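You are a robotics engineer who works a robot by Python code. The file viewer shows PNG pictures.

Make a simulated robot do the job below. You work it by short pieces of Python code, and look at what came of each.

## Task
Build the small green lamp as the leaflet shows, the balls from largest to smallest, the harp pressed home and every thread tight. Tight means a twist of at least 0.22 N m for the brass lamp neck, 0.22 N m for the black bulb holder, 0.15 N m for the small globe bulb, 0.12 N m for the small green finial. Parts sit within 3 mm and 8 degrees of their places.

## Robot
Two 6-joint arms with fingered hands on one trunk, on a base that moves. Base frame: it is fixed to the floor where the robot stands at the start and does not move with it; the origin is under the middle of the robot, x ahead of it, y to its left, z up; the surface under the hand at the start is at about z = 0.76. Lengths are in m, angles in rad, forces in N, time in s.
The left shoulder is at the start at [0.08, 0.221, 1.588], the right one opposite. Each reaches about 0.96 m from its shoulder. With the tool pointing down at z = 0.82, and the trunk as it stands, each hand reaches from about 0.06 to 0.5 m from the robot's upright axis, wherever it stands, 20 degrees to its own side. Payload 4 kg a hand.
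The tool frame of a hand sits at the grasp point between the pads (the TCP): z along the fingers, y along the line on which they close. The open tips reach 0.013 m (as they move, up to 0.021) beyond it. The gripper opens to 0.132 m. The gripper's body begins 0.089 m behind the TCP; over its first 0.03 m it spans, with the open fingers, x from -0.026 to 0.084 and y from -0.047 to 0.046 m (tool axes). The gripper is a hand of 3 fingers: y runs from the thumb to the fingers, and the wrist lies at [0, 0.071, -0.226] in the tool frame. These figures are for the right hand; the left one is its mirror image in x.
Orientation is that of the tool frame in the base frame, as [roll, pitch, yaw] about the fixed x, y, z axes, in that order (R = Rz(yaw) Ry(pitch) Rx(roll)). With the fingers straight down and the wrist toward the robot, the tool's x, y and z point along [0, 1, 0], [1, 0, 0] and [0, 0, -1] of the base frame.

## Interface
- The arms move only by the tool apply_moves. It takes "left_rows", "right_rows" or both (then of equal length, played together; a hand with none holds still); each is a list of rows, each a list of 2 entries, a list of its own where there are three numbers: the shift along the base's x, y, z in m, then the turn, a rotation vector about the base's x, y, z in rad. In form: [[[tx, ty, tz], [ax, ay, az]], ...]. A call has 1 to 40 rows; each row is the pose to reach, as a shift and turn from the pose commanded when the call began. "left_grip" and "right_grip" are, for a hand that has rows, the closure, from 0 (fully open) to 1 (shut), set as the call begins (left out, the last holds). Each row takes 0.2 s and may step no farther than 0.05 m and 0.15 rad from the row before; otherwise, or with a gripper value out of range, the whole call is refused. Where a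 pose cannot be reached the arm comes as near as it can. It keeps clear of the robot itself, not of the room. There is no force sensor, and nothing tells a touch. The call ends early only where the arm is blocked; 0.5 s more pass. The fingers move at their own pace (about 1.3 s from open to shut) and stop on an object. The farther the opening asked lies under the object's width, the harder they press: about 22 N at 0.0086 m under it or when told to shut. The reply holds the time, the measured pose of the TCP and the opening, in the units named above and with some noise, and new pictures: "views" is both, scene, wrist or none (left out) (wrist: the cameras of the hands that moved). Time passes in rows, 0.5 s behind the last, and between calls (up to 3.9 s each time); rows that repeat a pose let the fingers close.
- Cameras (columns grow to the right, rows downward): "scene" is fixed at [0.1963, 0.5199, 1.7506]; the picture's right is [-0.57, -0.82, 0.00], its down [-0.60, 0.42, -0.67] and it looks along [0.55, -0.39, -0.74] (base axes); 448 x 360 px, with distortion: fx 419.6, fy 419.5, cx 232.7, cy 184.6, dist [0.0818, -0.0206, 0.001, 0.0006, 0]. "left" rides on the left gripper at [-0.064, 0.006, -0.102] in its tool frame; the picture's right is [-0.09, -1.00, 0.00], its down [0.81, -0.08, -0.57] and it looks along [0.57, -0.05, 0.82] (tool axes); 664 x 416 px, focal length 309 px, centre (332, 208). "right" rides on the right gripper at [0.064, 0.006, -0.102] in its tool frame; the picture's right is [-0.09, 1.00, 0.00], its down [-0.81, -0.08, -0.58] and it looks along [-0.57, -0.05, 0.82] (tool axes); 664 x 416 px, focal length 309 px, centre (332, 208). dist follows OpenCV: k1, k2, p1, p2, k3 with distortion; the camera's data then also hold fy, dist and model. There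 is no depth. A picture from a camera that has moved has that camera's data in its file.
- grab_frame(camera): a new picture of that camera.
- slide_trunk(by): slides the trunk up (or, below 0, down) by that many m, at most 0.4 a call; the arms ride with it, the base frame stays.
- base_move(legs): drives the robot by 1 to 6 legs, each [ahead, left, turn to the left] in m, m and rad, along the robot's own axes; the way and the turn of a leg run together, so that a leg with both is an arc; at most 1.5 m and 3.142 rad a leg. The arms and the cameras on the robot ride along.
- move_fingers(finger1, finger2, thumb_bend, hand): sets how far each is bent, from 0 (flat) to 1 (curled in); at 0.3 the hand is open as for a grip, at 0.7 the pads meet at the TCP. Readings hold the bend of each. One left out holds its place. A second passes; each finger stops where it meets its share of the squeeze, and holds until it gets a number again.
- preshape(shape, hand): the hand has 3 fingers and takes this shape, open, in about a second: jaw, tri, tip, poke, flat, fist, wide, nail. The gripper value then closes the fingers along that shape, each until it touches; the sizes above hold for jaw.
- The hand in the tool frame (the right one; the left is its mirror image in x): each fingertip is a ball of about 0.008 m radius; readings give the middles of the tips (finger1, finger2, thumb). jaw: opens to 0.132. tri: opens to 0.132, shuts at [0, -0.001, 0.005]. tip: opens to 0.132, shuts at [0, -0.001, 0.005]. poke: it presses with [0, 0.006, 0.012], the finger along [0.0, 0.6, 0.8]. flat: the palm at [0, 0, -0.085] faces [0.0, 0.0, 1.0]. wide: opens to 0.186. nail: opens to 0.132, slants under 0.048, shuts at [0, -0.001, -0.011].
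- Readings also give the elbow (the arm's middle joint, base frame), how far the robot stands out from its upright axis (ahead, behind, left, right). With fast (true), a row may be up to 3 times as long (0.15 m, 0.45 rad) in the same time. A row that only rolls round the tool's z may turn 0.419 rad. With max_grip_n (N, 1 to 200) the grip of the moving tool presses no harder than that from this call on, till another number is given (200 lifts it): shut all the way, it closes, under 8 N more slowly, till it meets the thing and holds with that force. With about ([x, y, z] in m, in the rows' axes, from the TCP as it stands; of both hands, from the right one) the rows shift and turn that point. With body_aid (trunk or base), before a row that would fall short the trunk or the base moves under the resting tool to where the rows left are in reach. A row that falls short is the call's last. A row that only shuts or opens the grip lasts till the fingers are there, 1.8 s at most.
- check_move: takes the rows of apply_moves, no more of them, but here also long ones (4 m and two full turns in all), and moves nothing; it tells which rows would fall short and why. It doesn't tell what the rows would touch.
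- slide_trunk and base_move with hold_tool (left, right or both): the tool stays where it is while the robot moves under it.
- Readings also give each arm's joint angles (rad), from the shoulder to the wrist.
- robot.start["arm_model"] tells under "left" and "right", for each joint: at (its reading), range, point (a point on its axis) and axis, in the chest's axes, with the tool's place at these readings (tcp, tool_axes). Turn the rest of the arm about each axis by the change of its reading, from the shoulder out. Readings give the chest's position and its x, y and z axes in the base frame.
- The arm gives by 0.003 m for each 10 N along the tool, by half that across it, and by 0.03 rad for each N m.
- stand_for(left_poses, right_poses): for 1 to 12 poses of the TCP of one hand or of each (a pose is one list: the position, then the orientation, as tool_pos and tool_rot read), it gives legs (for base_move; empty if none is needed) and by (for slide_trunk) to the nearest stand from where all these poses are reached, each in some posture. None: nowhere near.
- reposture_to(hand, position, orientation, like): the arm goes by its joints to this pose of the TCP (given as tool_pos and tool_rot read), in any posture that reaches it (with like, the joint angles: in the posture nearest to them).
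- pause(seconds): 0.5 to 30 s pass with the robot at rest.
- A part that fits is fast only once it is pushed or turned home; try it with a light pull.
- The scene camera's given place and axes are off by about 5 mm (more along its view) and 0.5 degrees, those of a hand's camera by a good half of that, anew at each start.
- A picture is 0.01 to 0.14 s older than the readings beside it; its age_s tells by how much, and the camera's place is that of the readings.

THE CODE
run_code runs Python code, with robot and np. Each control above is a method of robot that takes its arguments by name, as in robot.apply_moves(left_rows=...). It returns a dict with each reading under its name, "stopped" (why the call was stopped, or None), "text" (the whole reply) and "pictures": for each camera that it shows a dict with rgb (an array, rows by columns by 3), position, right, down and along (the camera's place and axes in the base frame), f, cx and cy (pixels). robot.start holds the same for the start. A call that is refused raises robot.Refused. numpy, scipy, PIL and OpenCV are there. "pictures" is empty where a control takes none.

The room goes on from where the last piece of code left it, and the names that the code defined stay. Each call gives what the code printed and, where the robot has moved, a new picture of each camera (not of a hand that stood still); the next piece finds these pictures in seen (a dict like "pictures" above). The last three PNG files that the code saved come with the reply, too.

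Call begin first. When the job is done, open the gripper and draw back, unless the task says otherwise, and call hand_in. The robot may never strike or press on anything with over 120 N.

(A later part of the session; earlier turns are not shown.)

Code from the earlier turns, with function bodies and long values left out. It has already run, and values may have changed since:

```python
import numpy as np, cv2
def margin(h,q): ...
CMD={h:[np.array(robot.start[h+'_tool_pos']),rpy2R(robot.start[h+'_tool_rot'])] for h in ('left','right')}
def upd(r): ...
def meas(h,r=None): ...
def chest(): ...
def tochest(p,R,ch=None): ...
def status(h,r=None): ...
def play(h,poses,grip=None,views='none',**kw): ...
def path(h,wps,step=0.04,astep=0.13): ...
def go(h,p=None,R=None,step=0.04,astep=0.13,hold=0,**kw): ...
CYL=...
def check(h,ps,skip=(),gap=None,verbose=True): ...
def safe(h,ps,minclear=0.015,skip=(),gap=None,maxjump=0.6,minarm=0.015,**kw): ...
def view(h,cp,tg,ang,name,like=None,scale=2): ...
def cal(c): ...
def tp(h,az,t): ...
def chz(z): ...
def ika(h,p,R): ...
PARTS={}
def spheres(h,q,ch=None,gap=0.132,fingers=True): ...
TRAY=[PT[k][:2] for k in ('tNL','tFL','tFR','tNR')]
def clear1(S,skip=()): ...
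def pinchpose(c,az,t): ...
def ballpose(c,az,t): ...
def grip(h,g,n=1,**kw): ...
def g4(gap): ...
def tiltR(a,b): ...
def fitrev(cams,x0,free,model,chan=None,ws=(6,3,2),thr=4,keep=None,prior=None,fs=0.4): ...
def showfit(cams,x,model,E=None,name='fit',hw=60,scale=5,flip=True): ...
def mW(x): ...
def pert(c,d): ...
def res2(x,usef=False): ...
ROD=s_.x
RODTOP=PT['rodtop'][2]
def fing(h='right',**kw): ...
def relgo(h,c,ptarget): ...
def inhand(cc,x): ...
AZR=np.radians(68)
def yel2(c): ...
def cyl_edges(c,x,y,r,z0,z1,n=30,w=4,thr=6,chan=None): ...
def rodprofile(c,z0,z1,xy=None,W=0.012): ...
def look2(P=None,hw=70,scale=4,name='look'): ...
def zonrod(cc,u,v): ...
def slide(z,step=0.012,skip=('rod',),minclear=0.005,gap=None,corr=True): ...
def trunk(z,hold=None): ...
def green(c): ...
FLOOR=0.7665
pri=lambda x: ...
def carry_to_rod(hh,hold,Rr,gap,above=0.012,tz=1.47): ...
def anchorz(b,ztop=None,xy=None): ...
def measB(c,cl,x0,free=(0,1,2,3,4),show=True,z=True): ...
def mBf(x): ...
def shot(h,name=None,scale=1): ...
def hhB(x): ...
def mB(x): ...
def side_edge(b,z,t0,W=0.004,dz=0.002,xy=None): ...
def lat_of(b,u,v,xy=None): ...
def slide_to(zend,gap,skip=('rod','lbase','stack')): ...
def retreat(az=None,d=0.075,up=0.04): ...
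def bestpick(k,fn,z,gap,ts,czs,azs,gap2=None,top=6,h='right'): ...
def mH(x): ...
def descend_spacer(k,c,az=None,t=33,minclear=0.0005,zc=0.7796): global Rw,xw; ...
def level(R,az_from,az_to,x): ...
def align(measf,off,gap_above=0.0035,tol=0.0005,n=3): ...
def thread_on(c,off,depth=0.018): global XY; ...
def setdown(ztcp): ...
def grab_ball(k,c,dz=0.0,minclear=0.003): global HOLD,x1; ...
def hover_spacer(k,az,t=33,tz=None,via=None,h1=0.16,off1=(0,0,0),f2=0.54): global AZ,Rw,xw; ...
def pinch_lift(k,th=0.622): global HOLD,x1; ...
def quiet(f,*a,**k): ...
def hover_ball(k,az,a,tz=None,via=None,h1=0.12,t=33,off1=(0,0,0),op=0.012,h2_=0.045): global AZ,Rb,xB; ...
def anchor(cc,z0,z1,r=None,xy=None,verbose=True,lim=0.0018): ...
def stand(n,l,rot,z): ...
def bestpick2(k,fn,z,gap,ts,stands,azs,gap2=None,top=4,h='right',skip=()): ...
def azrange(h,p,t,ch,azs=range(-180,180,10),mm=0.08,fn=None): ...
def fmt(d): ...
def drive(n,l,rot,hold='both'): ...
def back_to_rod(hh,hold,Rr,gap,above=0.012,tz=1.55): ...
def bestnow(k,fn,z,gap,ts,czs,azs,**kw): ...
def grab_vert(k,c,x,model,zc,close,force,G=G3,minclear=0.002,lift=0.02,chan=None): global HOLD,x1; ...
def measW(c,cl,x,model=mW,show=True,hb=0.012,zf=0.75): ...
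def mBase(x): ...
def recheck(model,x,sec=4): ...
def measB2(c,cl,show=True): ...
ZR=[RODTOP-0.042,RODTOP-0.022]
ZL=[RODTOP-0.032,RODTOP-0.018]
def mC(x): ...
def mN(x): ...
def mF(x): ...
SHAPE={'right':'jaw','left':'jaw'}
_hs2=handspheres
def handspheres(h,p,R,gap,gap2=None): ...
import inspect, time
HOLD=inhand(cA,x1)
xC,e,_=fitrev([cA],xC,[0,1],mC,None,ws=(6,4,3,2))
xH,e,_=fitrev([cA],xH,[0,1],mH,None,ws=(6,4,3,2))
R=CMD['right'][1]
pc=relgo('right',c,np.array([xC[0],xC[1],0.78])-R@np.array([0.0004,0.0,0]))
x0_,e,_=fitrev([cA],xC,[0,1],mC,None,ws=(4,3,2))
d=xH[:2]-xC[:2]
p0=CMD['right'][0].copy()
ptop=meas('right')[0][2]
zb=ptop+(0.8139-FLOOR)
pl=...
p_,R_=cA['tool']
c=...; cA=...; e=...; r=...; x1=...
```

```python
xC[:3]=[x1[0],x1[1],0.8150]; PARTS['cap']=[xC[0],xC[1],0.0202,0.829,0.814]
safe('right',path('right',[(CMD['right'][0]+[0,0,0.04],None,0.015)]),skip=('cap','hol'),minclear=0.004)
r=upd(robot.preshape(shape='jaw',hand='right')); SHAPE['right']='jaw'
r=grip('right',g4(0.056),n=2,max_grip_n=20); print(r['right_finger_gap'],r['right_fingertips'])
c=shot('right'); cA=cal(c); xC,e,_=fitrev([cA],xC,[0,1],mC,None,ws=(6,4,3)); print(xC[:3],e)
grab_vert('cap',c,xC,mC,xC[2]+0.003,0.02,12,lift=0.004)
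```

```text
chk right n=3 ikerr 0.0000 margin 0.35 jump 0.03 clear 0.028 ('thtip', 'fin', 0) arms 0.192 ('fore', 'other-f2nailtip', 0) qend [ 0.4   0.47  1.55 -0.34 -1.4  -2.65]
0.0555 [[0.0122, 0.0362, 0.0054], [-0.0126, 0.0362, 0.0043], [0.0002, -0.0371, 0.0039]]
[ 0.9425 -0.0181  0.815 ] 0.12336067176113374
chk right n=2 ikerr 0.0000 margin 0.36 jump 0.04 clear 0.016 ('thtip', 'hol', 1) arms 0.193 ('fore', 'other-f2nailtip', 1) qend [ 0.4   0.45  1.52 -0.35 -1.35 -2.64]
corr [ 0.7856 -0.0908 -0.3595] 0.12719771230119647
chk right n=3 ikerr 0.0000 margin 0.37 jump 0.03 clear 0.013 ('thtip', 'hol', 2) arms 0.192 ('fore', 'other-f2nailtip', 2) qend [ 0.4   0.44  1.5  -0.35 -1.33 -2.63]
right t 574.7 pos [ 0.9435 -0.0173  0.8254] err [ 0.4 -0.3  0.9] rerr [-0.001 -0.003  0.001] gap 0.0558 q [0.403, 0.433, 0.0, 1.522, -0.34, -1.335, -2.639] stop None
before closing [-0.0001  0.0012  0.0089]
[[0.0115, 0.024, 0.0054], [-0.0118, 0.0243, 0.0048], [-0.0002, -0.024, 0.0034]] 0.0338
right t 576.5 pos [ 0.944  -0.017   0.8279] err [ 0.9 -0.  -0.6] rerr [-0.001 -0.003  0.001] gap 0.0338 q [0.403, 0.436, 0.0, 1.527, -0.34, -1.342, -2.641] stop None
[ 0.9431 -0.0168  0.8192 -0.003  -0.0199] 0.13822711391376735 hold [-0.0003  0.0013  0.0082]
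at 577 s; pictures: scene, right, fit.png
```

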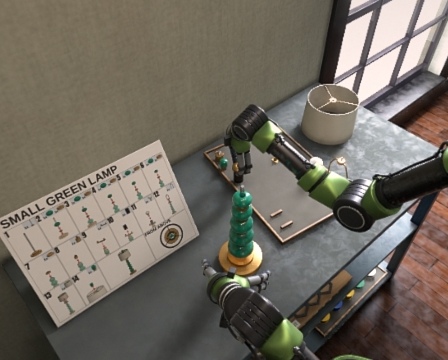

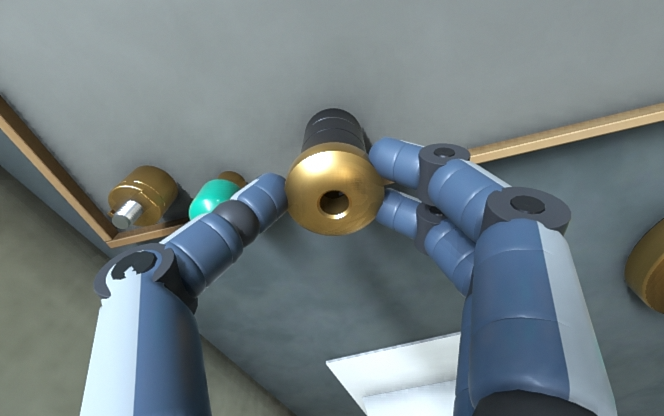

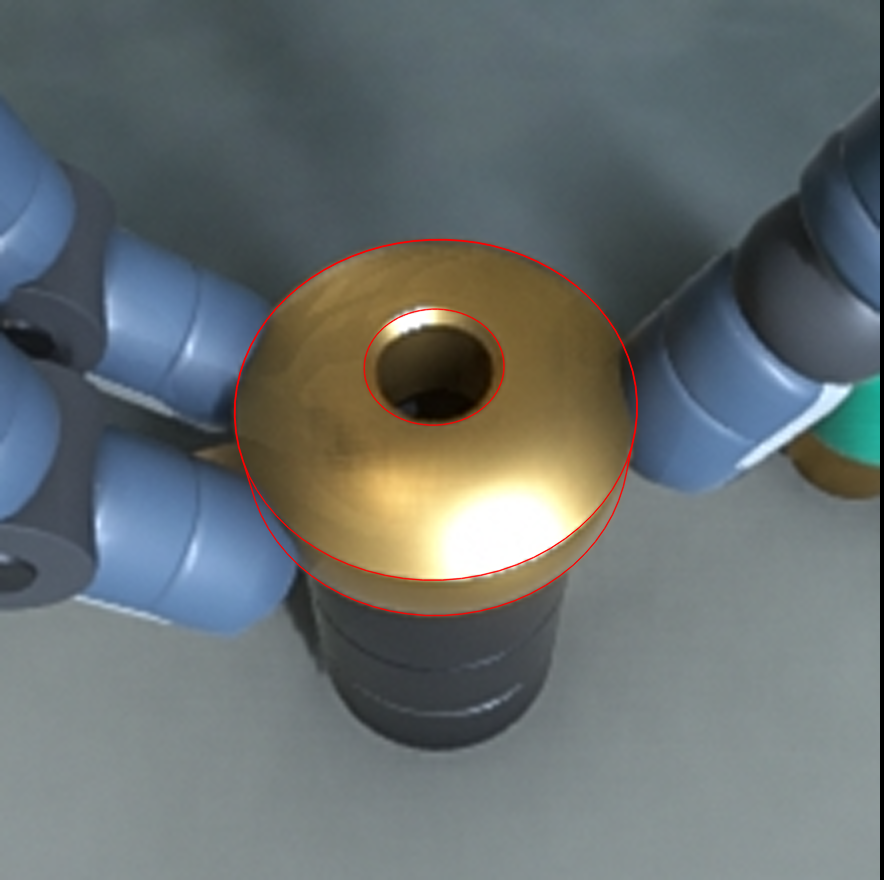

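```python
x1=recheck(mC,x1,8); x1=recheck(mC,x1,12); print(AZR)
```

```text
after pause: shift mm [ 0.0679 -0.1173 -0.1077] tilt [-0.0015 -0.018 ] 0.0335
after pause: shift mm [ 0.0411 -0.3693 -0.126 ] tilt [-0.0071 -0.0083] 0.0336
1.1868238913561442
at 597 s; pictures: scene
```

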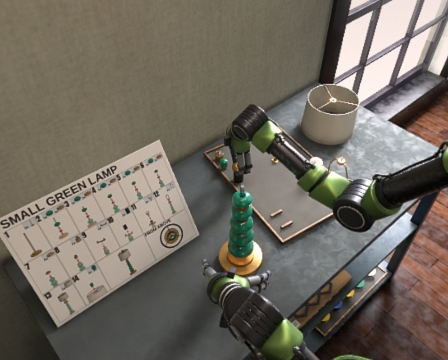

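```python
Rr=level(CMD['right'][1],np.radians(78),AZR,x1)
back_to_rod(0.0,HOLD[0],Rr,0.04,above=0.032,tz=1.56)
c=shot('right'); cl=shot('left'); status('left'); print(ZR,ZL)
```

```text
chk right n=5 ikerr 0.0000 margin 0.34 jump 0.06 clear 0.019 ('thnailtip', 'hol', 0) arms 0.193 ('upper', 'other-f2nailtip', 1) qend [ 0.53  0.41  1.74 -0.36 -1.54 -2.66]
trunk [0.1718, -0.0575, 1.4698] None
trunk [0.1721, -0.0573, 1.5577] None
chk right n=15 ikerr 0.0000 margin 0.19 jump 0.06 clear 0.034 ('f2nailtip', 'rod', 14) arms 0.082 ('f2nailtip', 'other-thtip', 14) qend [-0.19  0.2   1.86 -0.68 -1.78 -2.08]
right t 607.4 pos [0.6979 0.1445 1.0988] err [-1.7 -0.1  0.5] rerr [ 0.002 -0.006  0.003] gap 0.0336 q [-0.197, 0.182, 0.0, 1.888, -0.681, -1.785, -2.082] stop None
left t 607.4 pos [0.6172 0.2195 1.0664] err [-1.9  0.4  0.6] rerr [-0.001 -0.002  0.001] gap 0.1317 q [-0.374, 0.007, 0.0, 1.745, 0.466, -0.726, -2.639] stop None
[np.float64(1.0160974814960497), np.float64(1.0360974814960497)] [np.float64(1.0260974814960497), np.float64(1.0400974814960497)]
at 607 s; pictures: scene, right, left
```

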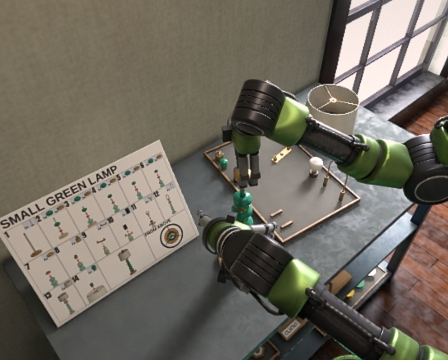

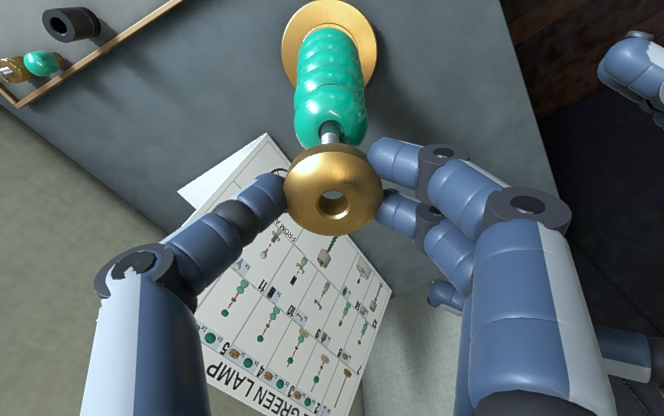

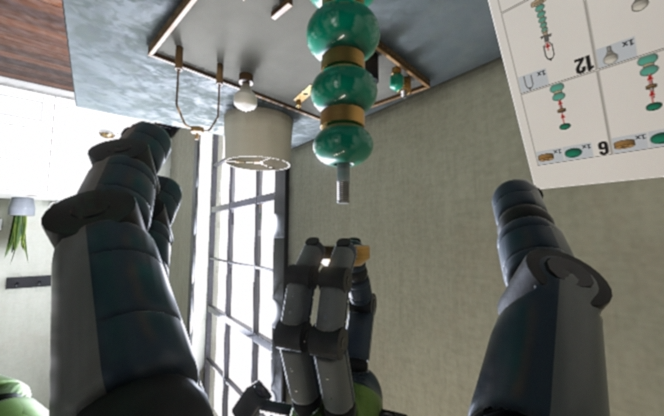

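```python
ZR=[1.035,1.045]; ZL=[1.034,1.041]
def measP(c,cl,x,model,zedge=0.004,r=None,anchR=True,show=True,xy=None,ztop=None,hw=60):
    "x[:3] = bottom centre"
    a=anchor(cal(c),*ZR) if anchR is True else (cal(c) if anchR is None else anchR(cal(c)))
    b=anchorz(anchor(cal(cl),*ZL))
    p_,R_=a['tool']; x=x.copy(); x[:3]=p_+R_@HOLD[0]; x[3:5]=0
    xr,e,_=fitrev([a],x,[0,1,2,3,4],model,None,ws=(4,3,2)); print('  right only',(xr[:3]-[ROD[0],ROD[1],RODTOP])*1000,xr[3:5],e)
    u=xr[:3]-a['position']; u/=np.linalg.norm(u)
    r=x[5] if r is None else r; zc=xr[2]+zedge
    e0=side_edge(b,zc,-r,W=0.005,dz=0.0015); e1=side_edge(b,zc,r,W=0.005,dz=0.0015); print('  left edges',e0*1000,e1*1000)
    lat=(e0+e1)/2 if abs(e1-e0-2*r)<0.0012 else e0+r
    w=ROD[:2]-b['position'][:2]; w/=np.linalg.norm(w); v=np.array([w[1],-w[0],0])
    ctr=xr[:3]+tiltR(xr[3],xr[4])[:,2]*zedge
    k=(lat-(ctr-[ROD[0],ROD[1],0])@v)/(u@v); xf=xr.copy(); xf[:3]+=u*k*[1,1,0.3]
    off=xf[:3]-[ROD[0],ROD[1],RODTOP]; print('  depth corr %.1f bottom offset mm'%(k*1000),off*1000)
    if show: showfit([a,b],xf,lambda x:(lambda r:(r[0],r[1],r[2][:1]))(model(x)),hw=hw,scale=5)
    return xf,off
xf,off=measP(c,cl,x1,mC,hw=80)
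```

```text
anchor right shift -0.43 width 9.60
  anchor left shift 0.12 width 9.30
  anchor z 0.10
  right only [-1.0012 -0.377  32.3384] [0.0034 0.0034] 0.20527103981464734
  left edges -19.49124964354031 16.991249643540264
  depth corr 0.7 bottom offset mm [-0.8387 -0.0408 32.1547]
at 607 s; pictures: fit.png
```

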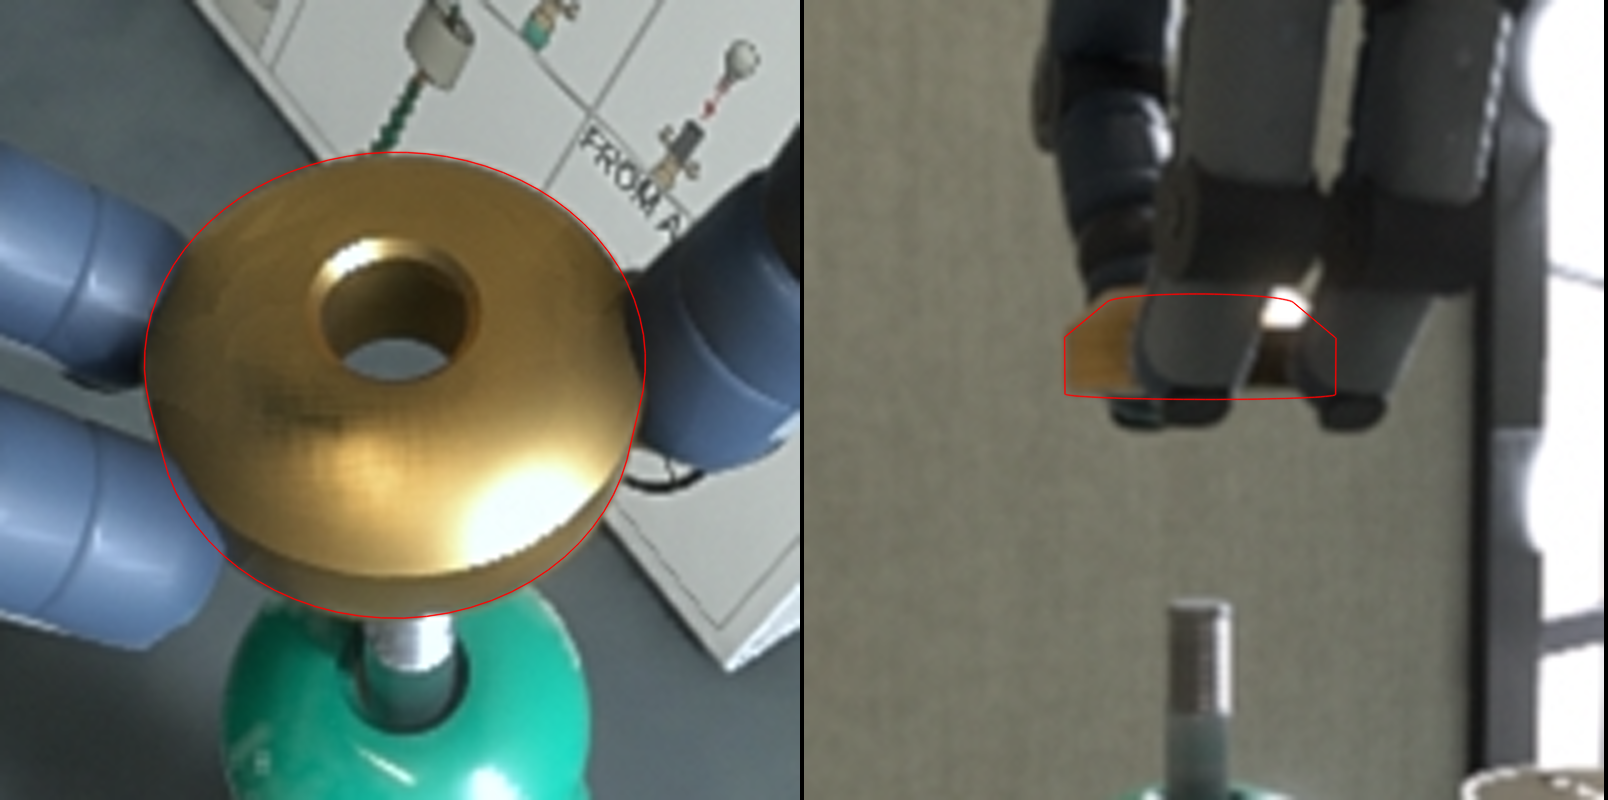

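```python
a=anchor(cal(c),*ZR)
def latshift(cc,d): 
    v=ROD[:2]-cc['position'][:2]; v/=np.linalg.norm(v); s=np.array([v[1],-v[0],0]); return -(d['position']-cc['position'])@s, s
ZB=[1.009,1.013]
mB0=latshift(a,anchor(a,*ZB,r=0.0232))[0]; print('ball vs rod',mB0*1000)
def anchB(cc):
    d=anchor(cc,*ZB,r=0.0232); m,s=latshift(cc,d); d['position']=d['position']+s*mB0; return d
go('right',CMD['right'][0]+[-off[0],-off[1],0.004-off[2]],step=0.008,hold=1); status('right')
c=shot('right'); cl=shot('left'); xf,off=measP(c,cl,x1,mC,anchR=anchB,hw=80)
```

```text
anchor right shift -0.43 width 9.60
  anchor right shift -0.15 width 46.30
ball vs rod -0.15000000000017336
right t 608.6 pos [0.6976 0.1448 1.07  ] err [-2.8  0.1 -0.1] rerr [ 0.002 -0.006  0.002] gap 0.0336 q [-0.195, 0.155, 0.0, 1.836, -0.67, -1.723, -2.033] stop None
  anchor right shift -1.35 width 46.70
  anchor left shift 0.22 width 9.90
  anchor z 0.80
  right only [-0.2863 -0.3552  4.0771] [0.0032 0.004 ] 0.15566746545365717
  left edges -19.091249643540312 16.891249643540263
  depth corr -1.1 bottom offset mm [-0.5358 -0.8682  4.3578]
at 609 s; pictures: scene, right, fit.png
```

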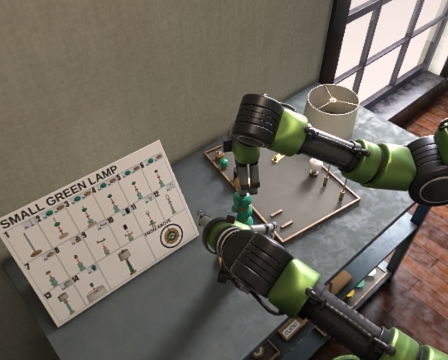

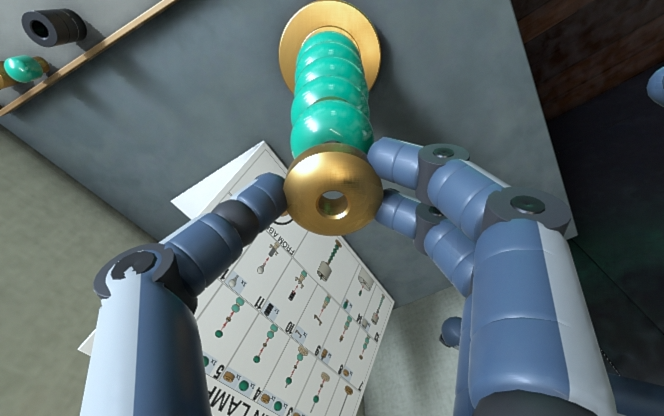

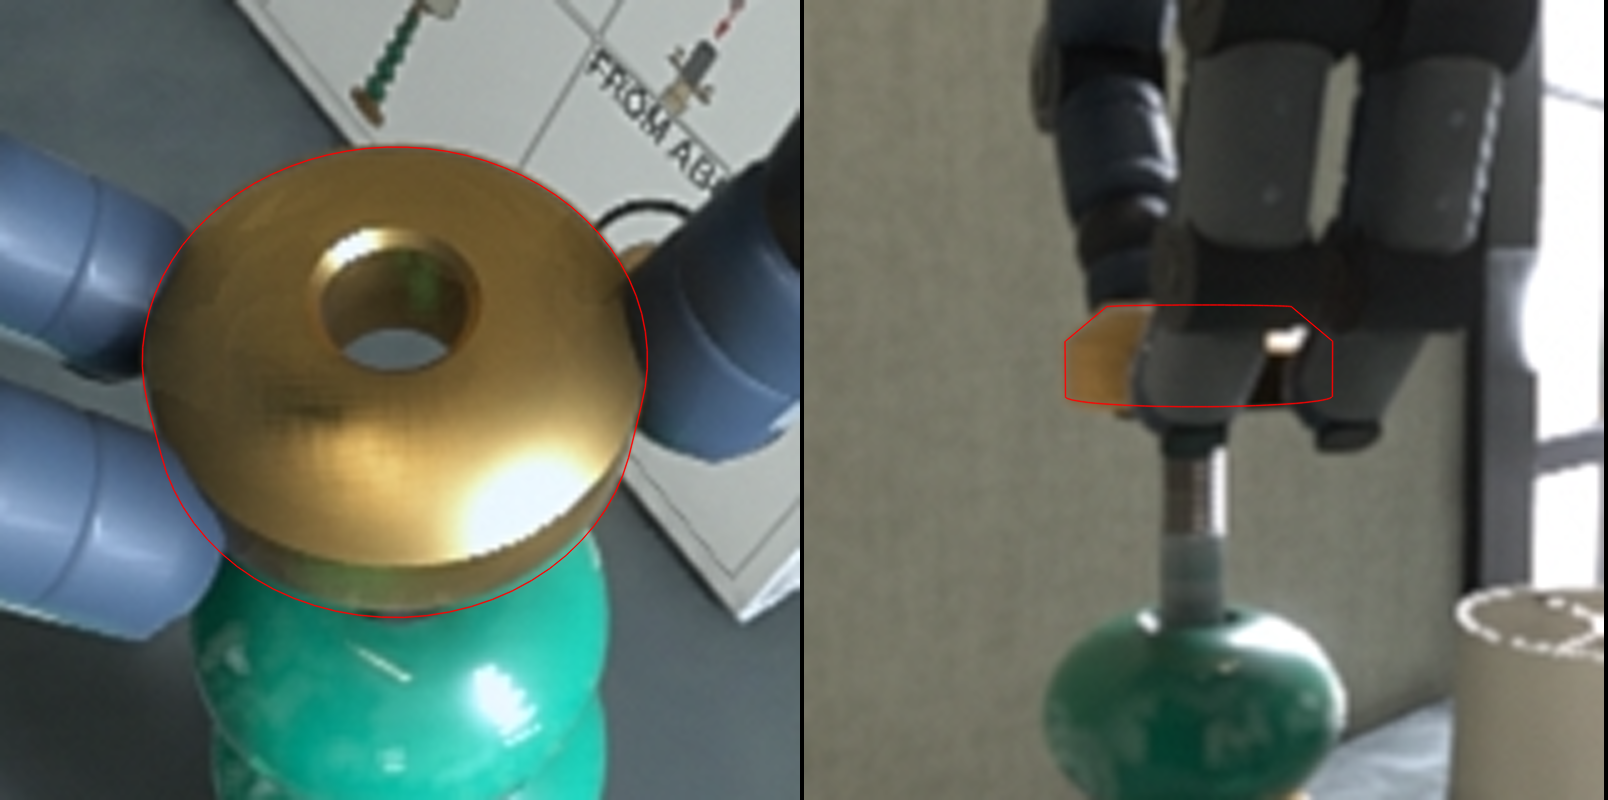

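```python
thread_on(c,off,depth=0.020)
c=shot('right'); cl=shot('left'); look2(np.array([ROD[0],ROD[1],1.045]),hw=70,scale=5)
```

```text
right t 610.1 pos [0.6993 0.1456 1.0623] err [-1.7  0.1  1.5] rerr [ 0.002 -0.006  0.002] gap 0.0336 q [-0.194, 0.152, 0.0, 1.815, -0.668, -1.703, -2.018] stop None
right t 610.8 pos [0.6998 0.1466 1.0564] err [-1.2  1.1  0.6] rerr [ 0.002 -0.006  0.002] gap 0.0336 q [-0.195, 0.148, 0.0, 1.803, -0.667, -1.691, -2.007] stop None
right t 611.8 pos [0.7006 0.1443 1.047 ] err [-0.4 -1.2  1.2] rerr [ 0.002 -0.006  0.002] gap 0.0336 q [-0.194, 0.141, 0.0, 1.782, -0.665, -1.67, -1.991] stop None
at 612 s; pictures: scene, right, look.png
```

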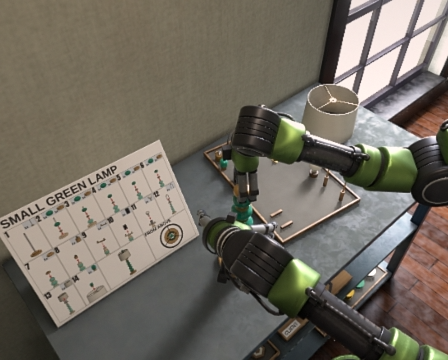

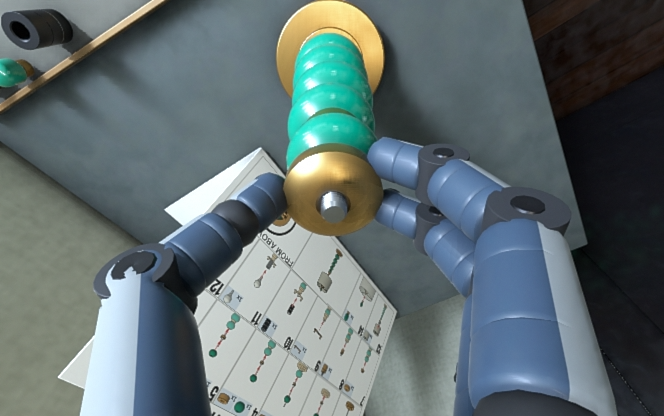

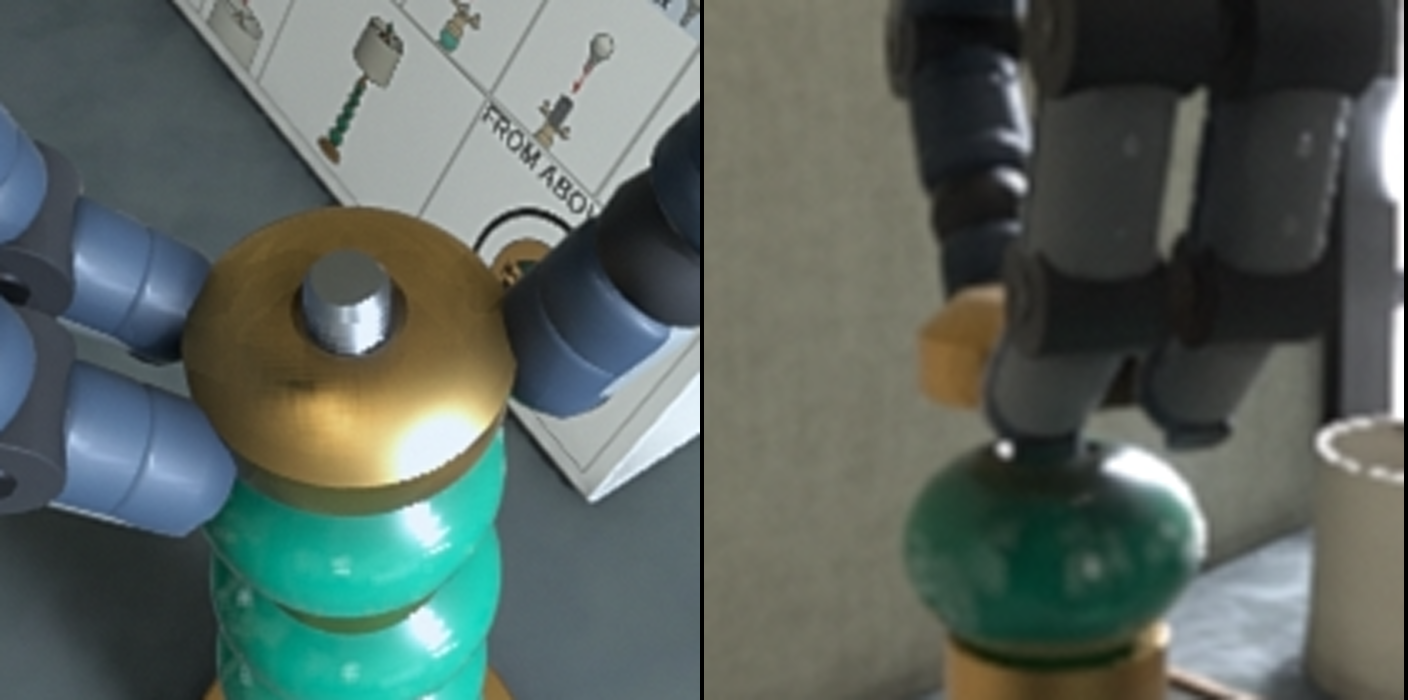

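```python
for dz in (-0.005,-0.003):
    go('right',CMD['right'][0]+[0,0,dz],step=0.002,hold=1); status('right')
look2(np.array([ROD[0],ROD[1],1.04]),hw=70,scale=5)
```

```text
right t 612.9 pos [0.6991 0.1457 1.0417] err [-1.9  0.2  0.9] rerr [ 0.002 -0.006  0.002] gap 0.0336 q [-0.195, 0.138, 0.0, 1.77, -0.665, -1.658, -1.981] stop None
right t 613.5 pos [0.6997 0.1466 1.0393] err [-1.3  1.1  1.5] rerr [ 0.002 -0.006  0.002] gap 0.0336 q [-0.194, 0.138, 0.0, 1.765, -0.663, -1.653, -1.977] stop None
at 614 s; pictures: scene, right, look.png
```

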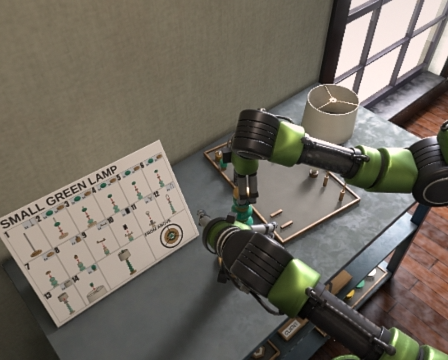

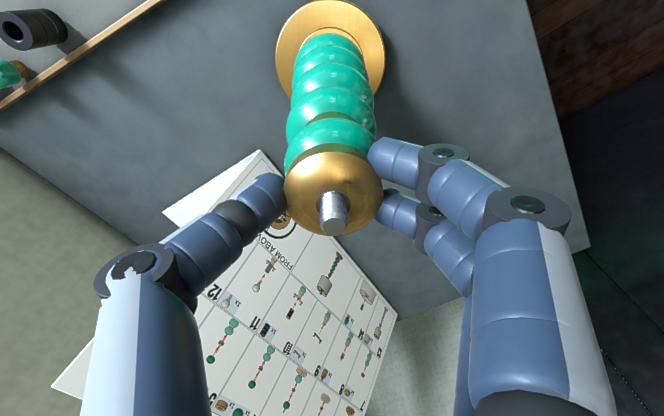

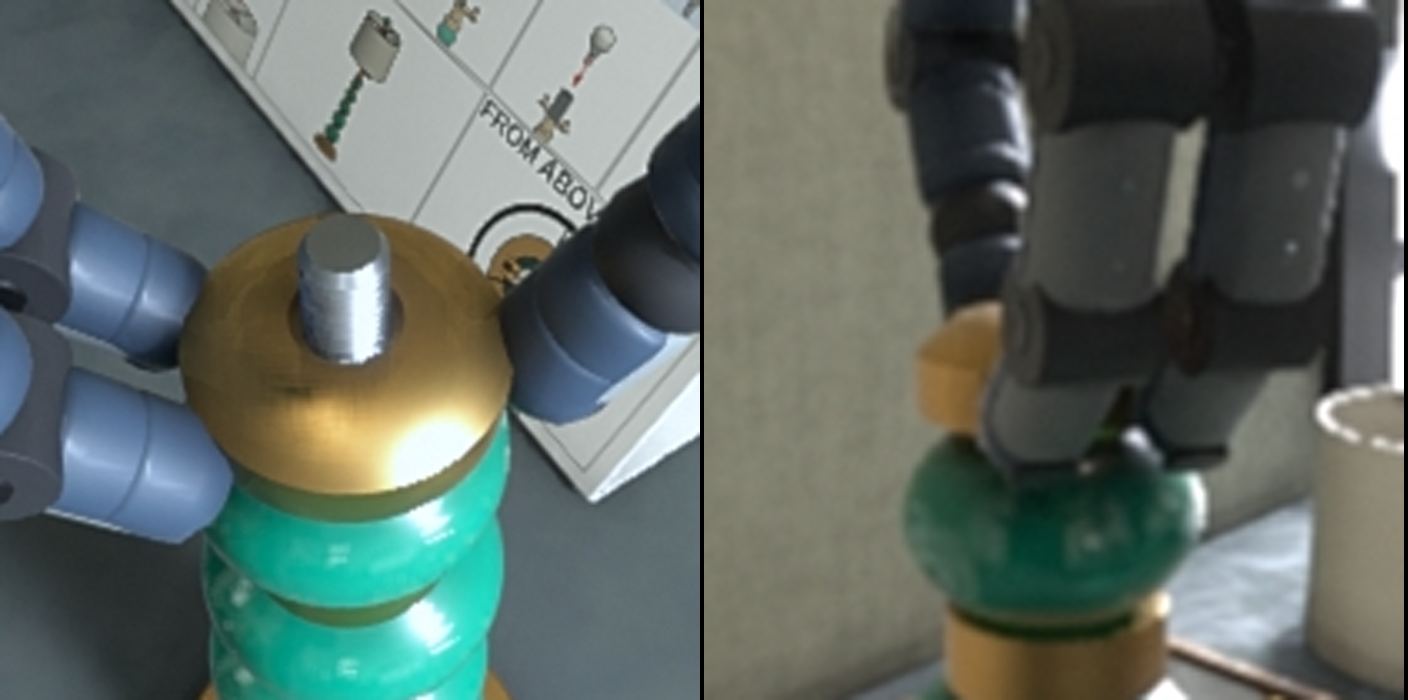

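```python
go('right',CMD['right'][0]+[0,0,-0.0015],step=0.002,hold=1); status('right')
r=grip('right',g4(0.06),n=2); status('right')
go('right',CMD['right'][0]+[0,0,0.055],step=0.015); status('right')
c=shot('right'); cl=shot('left'); b=anchorz(anchor(cal(cl),1.047,1.055))
xc=xC.copy(); xc[:3]=[ROD[0],ROD[1],1.031]; xc[3:5]=0
xc,e,_=fitrev([b],xc,[0,1,2],lambda x:(lambda r:(r[0],r[1],r[2][:1]))(mC(x)),None,ws=(4,3,2)); print(xc[:3]-[ROD[0],ROD[1],0],e)
showfit([cal(c),b],xc,mC,hw=60,scale=7)
```

```text
right t 614.1 pos [0.6978 0.1444 1.038 ] err [-3.2 -1.1  1.7] rerr [ 0.003 -0.007  0.002] gap 0.0336 q [-0.195, 0.134, 0.0, 1.763, -0.665, -1.649, -1.974] stop None
right t 615.7 pos [0.6992 0.1451 1.0375] err [-1.8 -0.4  1.2] rerr [ 0.002 -0.006  0.002] gap 0.0596 q [-0.194, 0.134, 0.0, 1.761, -0.663, -1.648, -1.974] stop None
right t 617.1 pos [0.6999 0.1458 1.0924] err [-1.1  0.3  1.1] rerr [ 0.003 -0.007  0.002] gap 0.0596 q [-0.194, 0.176, 0.0, 1.874, -0.677, -1.768, -2.07] stop None
  anchor left shift 0.17 width 9.60
  anchor z -0.00
[-0.0052  0.0037  1.0308] 0.34290588752639906
at 617 s; pictures: scene, right, fit.png
```

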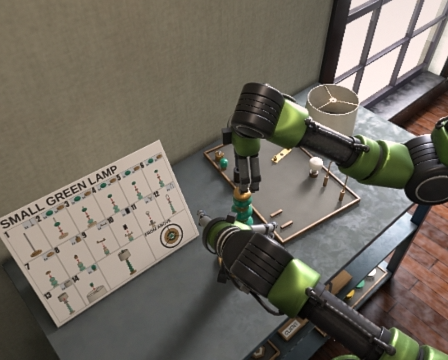

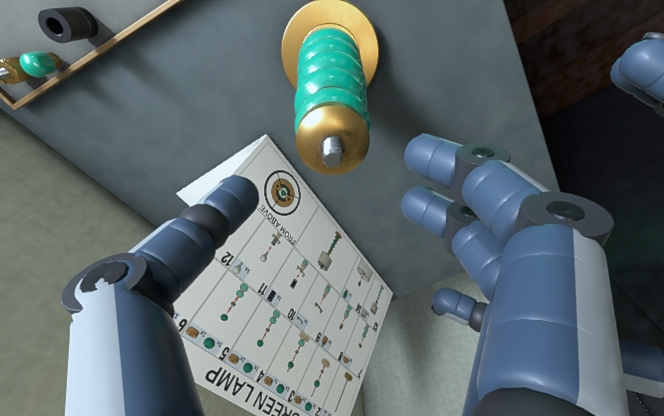

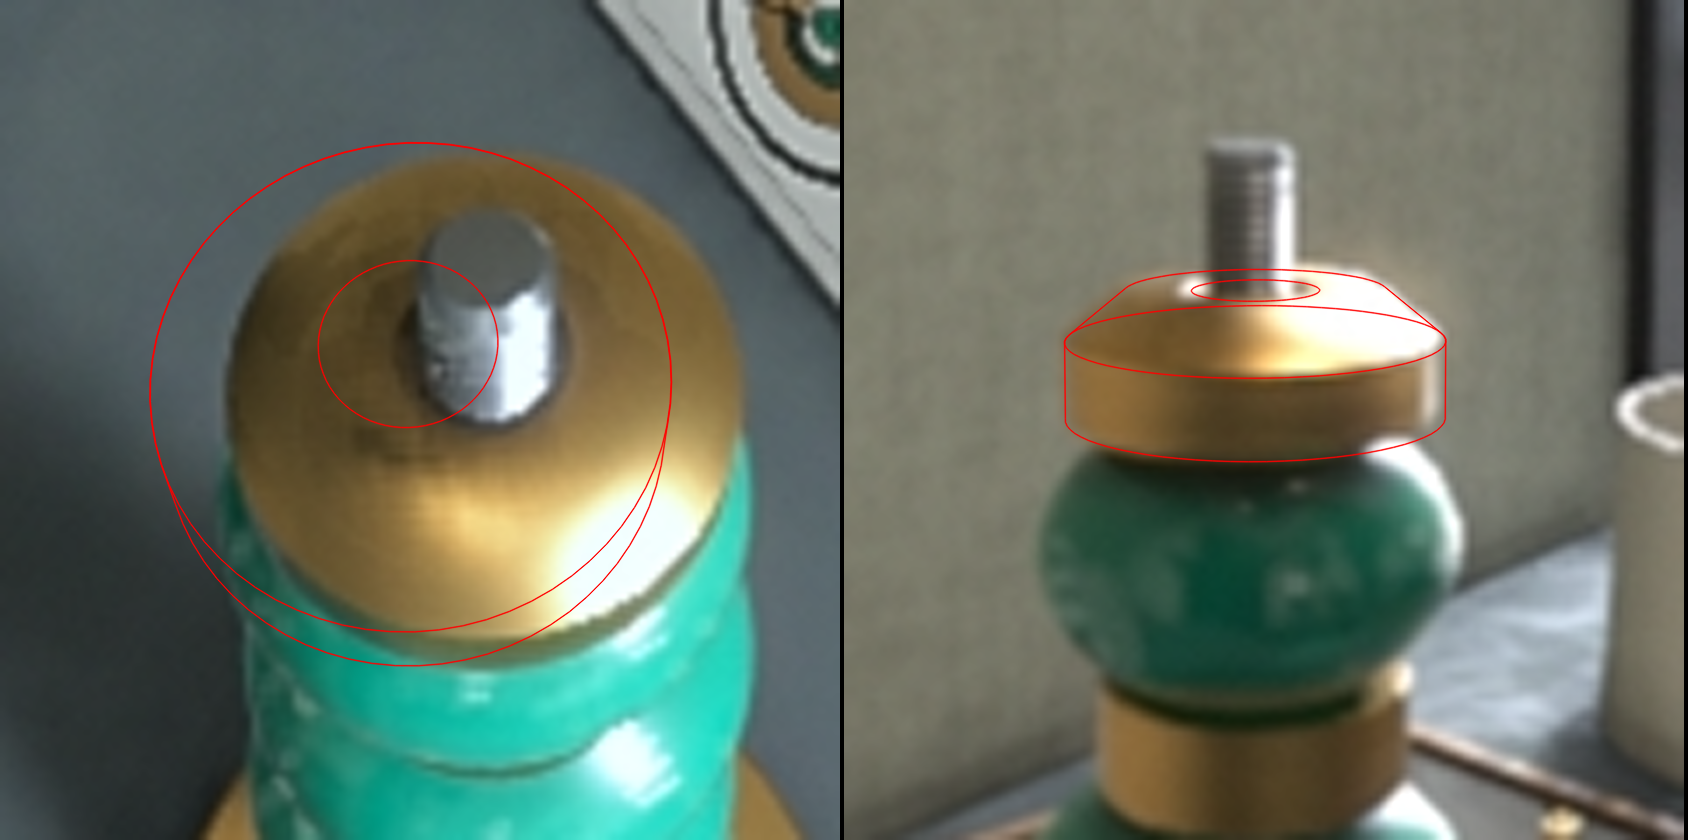

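```python
CAPTOP=1.0437; CYL['cap']=[ROD[0],ROD[1],0.0202,CAPTOP]
import types
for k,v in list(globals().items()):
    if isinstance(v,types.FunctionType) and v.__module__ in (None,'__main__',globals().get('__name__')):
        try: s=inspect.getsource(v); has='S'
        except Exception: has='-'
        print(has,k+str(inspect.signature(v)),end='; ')
print()
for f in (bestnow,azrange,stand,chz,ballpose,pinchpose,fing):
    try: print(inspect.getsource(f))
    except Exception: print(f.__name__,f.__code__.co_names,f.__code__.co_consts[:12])
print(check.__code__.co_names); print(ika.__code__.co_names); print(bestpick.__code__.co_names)
```

```text
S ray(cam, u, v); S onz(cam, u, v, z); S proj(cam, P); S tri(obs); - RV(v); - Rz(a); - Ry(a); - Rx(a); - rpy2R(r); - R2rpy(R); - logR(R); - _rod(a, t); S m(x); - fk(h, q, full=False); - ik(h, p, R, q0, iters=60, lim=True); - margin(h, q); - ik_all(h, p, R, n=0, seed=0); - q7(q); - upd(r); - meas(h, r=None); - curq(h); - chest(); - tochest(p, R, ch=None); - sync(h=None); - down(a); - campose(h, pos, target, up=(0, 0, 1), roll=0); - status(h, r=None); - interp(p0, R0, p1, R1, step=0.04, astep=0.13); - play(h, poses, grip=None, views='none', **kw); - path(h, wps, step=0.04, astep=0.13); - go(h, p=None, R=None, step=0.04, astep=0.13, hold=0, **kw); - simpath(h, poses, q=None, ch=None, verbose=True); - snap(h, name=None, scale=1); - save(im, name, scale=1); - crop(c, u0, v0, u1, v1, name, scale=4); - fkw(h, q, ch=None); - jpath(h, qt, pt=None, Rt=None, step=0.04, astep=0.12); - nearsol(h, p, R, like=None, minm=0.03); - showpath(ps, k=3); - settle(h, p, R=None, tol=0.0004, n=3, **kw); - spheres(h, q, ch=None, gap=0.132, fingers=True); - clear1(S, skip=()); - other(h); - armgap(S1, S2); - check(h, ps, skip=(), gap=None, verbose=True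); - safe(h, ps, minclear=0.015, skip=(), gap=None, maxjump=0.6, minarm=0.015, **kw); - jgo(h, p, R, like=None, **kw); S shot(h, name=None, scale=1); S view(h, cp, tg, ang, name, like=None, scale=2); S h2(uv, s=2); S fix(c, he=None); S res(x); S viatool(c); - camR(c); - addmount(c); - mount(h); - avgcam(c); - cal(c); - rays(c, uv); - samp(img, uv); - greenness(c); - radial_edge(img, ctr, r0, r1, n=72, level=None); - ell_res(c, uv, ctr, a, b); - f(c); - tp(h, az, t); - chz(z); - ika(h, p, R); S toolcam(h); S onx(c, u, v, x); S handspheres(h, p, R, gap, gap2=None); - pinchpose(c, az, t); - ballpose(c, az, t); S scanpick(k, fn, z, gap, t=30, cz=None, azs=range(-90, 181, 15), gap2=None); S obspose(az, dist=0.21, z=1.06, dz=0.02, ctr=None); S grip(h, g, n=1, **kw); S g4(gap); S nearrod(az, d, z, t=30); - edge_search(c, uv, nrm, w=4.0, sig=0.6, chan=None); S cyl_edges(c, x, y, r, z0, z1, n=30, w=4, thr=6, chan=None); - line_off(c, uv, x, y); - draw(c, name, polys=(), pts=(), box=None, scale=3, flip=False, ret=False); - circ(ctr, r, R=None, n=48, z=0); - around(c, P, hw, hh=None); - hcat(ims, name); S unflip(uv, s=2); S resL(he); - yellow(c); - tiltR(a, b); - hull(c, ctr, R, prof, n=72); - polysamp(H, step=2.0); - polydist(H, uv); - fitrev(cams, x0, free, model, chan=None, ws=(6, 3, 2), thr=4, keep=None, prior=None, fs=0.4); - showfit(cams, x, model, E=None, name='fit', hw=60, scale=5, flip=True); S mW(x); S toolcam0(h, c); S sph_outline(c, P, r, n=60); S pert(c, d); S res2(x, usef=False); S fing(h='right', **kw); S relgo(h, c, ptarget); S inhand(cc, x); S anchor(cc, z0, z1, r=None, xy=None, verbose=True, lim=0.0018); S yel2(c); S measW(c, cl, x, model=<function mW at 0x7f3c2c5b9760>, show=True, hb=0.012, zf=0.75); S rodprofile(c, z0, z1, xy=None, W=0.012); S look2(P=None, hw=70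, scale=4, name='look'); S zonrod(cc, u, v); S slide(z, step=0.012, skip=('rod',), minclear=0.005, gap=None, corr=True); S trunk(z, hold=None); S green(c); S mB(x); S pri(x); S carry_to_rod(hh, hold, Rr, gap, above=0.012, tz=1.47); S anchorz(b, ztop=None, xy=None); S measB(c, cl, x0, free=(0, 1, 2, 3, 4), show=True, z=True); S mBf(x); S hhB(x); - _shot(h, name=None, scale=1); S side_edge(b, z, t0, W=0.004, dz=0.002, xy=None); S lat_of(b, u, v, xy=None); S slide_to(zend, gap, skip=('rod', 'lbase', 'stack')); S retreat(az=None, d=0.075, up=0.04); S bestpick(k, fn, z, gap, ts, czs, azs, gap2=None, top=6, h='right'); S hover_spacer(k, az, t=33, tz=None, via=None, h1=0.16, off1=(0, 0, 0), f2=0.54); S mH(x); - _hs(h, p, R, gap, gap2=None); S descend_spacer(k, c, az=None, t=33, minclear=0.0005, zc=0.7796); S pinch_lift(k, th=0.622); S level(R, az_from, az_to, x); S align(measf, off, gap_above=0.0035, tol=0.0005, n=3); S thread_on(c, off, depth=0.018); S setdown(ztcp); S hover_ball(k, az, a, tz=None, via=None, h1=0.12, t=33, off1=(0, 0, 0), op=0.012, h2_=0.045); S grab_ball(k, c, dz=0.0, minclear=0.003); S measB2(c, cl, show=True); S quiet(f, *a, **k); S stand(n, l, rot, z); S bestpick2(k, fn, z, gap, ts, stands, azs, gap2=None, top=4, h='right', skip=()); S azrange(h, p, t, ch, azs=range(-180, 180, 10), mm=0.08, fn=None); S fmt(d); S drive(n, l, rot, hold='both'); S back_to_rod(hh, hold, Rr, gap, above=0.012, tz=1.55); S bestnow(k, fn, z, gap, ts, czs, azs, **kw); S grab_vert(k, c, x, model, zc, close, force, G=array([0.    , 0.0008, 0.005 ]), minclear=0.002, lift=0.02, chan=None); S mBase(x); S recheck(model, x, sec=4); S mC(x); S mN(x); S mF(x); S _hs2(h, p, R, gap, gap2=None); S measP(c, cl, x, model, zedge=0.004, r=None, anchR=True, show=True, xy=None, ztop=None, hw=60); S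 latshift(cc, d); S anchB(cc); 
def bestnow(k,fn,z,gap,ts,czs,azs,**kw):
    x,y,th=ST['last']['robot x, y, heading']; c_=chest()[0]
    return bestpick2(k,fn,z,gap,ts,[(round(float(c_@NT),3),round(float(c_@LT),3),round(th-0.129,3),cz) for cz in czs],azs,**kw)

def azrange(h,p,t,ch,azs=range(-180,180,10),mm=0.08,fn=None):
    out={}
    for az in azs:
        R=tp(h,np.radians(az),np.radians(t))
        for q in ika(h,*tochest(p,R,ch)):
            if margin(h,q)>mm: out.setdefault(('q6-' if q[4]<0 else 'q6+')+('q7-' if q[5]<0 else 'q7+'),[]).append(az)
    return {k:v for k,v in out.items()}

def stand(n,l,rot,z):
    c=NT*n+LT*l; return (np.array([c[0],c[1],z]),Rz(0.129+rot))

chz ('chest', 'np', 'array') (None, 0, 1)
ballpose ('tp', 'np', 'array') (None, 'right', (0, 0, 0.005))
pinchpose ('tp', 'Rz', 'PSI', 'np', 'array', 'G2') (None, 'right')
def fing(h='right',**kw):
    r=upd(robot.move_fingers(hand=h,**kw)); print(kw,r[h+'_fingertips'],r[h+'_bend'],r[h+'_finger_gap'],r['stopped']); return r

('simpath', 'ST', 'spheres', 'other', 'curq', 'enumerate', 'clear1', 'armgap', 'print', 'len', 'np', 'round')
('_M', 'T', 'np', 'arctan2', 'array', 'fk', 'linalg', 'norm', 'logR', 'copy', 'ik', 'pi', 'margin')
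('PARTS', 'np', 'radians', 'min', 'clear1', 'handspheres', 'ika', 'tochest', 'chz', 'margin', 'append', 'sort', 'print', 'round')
at 617 s; pictures: none, as the robot has not moved
```

```python
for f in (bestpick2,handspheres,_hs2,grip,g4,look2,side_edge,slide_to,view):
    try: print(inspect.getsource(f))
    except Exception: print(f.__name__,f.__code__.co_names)
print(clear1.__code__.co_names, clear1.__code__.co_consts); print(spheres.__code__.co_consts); print(TRAY); print(tp('right',0,0), tp('right',np.pi/2,0),tp('left',0,0))
```

```text
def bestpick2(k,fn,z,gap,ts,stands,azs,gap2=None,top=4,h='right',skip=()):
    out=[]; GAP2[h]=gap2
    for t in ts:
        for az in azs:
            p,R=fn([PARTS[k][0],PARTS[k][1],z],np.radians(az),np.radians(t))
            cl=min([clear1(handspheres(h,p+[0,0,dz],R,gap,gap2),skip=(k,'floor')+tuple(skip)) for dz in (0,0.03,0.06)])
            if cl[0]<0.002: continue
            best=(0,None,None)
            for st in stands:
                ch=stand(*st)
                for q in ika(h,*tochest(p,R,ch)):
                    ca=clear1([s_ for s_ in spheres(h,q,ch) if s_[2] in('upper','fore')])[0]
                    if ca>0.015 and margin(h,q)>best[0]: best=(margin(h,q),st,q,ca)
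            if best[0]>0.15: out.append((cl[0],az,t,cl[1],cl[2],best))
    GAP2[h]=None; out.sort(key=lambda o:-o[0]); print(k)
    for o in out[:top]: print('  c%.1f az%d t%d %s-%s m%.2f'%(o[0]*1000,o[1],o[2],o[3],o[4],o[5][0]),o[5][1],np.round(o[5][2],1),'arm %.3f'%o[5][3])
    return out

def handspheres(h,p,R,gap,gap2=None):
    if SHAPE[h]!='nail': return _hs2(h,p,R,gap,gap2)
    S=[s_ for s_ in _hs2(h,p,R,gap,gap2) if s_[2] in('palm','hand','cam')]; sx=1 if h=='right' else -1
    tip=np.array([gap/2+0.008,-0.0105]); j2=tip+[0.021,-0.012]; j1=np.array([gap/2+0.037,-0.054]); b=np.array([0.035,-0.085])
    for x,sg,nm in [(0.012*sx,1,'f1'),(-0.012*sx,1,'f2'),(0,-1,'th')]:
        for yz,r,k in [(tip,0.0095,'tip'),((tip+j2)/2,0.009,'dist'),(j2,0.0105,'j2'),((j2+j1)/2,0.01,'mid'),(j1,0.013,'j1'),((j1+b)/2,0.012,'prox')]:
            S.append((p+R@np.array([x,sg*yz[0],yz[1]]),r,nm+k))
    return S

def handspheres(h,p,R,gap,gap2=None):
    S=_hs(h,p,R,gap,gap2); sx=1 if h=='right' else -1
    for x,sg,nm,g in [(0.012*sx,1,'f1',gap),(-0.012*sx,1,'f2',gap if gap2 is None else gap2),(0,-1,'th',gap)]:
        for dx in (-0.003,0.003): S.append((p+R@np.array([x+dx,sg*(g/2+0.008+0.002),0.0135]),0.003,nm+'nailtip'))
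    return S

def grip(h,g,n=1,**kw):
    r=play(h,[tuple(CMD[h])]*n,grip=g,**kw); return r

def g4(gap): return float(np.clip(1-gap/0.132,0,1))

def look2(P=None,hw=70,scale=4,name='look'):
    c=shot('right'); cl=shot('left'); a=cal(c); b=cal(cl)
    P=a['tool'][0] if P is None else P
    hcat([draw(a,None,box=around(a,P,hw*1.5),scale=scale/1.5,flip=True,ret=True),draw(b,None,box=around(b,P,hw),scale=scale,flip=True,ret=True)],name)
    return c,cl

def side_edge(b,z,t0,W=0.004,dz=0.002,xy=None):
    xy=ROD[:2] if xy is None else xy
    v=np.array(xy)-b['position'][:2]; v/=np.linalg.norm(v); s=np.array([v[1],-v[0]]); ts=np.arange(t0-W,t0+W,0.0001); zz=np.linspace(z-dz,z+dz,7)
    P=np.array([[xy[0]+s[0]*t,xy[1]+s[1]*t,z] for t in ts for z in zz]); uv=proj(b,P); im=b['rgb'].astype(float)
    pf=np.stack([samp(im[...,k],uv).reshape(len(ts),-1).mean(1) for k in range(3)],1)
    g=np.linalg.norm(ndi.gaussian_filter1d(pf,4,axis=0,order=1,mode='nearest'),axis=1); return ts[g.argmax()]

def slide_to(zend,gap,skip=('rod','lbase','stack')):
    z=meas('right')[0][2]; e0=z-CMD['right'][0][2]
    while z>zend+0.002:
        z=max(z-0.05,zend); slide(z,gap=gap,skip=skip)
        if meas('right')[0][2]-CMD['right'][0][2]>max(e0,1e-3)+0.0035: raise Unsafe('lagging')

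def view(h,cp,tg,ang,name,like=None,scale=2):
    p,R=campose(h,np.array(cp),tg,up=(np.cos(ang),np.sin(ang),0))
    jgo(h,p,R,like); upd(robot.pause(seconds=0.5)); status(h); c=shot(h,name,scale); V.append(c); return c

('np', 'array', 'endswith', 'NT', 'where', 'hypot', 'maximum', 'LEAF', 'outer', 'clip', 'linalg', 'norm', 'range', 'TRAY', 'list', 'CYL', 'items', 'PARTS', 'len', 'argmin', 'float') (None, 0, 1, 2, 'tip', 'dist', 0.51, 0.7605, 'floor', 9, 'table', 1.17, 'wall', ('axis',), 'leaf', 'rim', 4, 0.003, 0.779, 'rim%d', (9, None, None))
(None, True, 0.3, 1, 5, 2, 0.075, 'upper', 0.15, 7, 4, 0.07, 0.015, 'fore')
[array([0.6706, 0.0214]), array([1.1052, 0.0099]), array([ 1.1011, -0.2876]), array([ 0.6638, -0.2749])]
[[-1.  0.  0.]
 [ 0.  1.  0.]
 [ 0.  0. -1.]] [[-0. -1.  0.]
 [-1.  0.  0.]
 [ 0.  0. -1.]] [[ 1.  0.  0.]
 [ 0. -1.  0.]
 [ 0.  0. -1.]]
at 617 s; pictures: none, as the robot has not moved
```

```python
import itertools
PARTS['neck']=[1.0565,-0.0185,0.0142,0.805]
for z in (0.7795,0.782,0.785):
  print('z',z)
  for az in range(-180,180,10):
    p,R=ballpose([PARTS['neck'][0],PARTS['neck'][1],z],np.radians(az),0)
    cl=min([clear1(handspheres('right',p+[0,0,dz],R,0.029,None),skip=('neck','floor')) for dz in (0,0.01,0.03)])
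    if cl[0]>-0.002: print('  az',az,'%.1f'%(cl[0]*1000),cl[1:],end=';')
  print()
def strokes(h,p,ch,t=0,mm=0.1):
    sols={}
    for az in range(-180,180,10):
        sols[az]=[q for q in ika(h,*tochest(p,tp(h,np.radians(az),0),ch)) if margin(h,q)>mm]
    runs=[]
    seen_=set()
    for az in range(-180,180,10):
        for i,q in enumerate(sols[az]):
            prev=((az-10+180)%360)-180
            if any(np.abs(q-q2).max()<0.45 for q2 in sols[prev]): continue
            a=az; qq=q; n=0
            while n<36:
                nx=((a+10+180)%360)-180; cand=[q2 for q2 in sols[nx] if np.abs(qq-q2).max()<0.45]
                if not cand: break
                a=nx; qq=cand[0]; n+=1
            runs.append((n*10,az,az+n*10,'q6%+.1f q7%+.1f'%(q[4],q[5])))
    return sorted(runs,reverse=True)
t0=time.time(); print(strokes('right',np.array([ROD[0],ROD[1],1.06]),chest())); print(time.time()-t0)
```

```text
z 0.7795
  az -140 -1.1 ('thtip', 'rim0');  az -80 -1.4 ('thj2', 'fin');  az 120 -0.9 ('f2j2', 'fin');  az 130 0.8 ('thtip', 'rim0');  az 140 -1.9 ('thtip', 'rim0');
z 0.782
  az -140 -0.5 ('thtip', 'rim0');  az -80 -1.4 ('thj2', 'fin');  az 120 -0.9 ('f2j2', 'fin');  az 130 1.3 ('thtip', 'rim0');  az 140 -1.2 ('thtip', 'rim0');
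z 0.785
  az -150 -1.8 ('thnailtip', 'rim0');  az -140 0.3 ('thnailtip', 'rim0');  az -80 -1.4 ('thj2', 'fin');  az 120 -0.9 ('f2j2', 'fin');  az 130 2.2 ('thnailtip', 'rim0');  az 140 -0.4 ('thnailtip', 'rim0');
[(70, 150, 220, 'q6-1.3 q7+2.8'), (70, 50, 120, 'q6-1.9 q7-1.8'), (50, 170, 220, 'q6+1.4 q7-0.7'), (50, 50, 100, 'q6+1.9 q7+1.4')]
0.33710527420043945
at 617 s; pictures: none, as the robot has not moved
```

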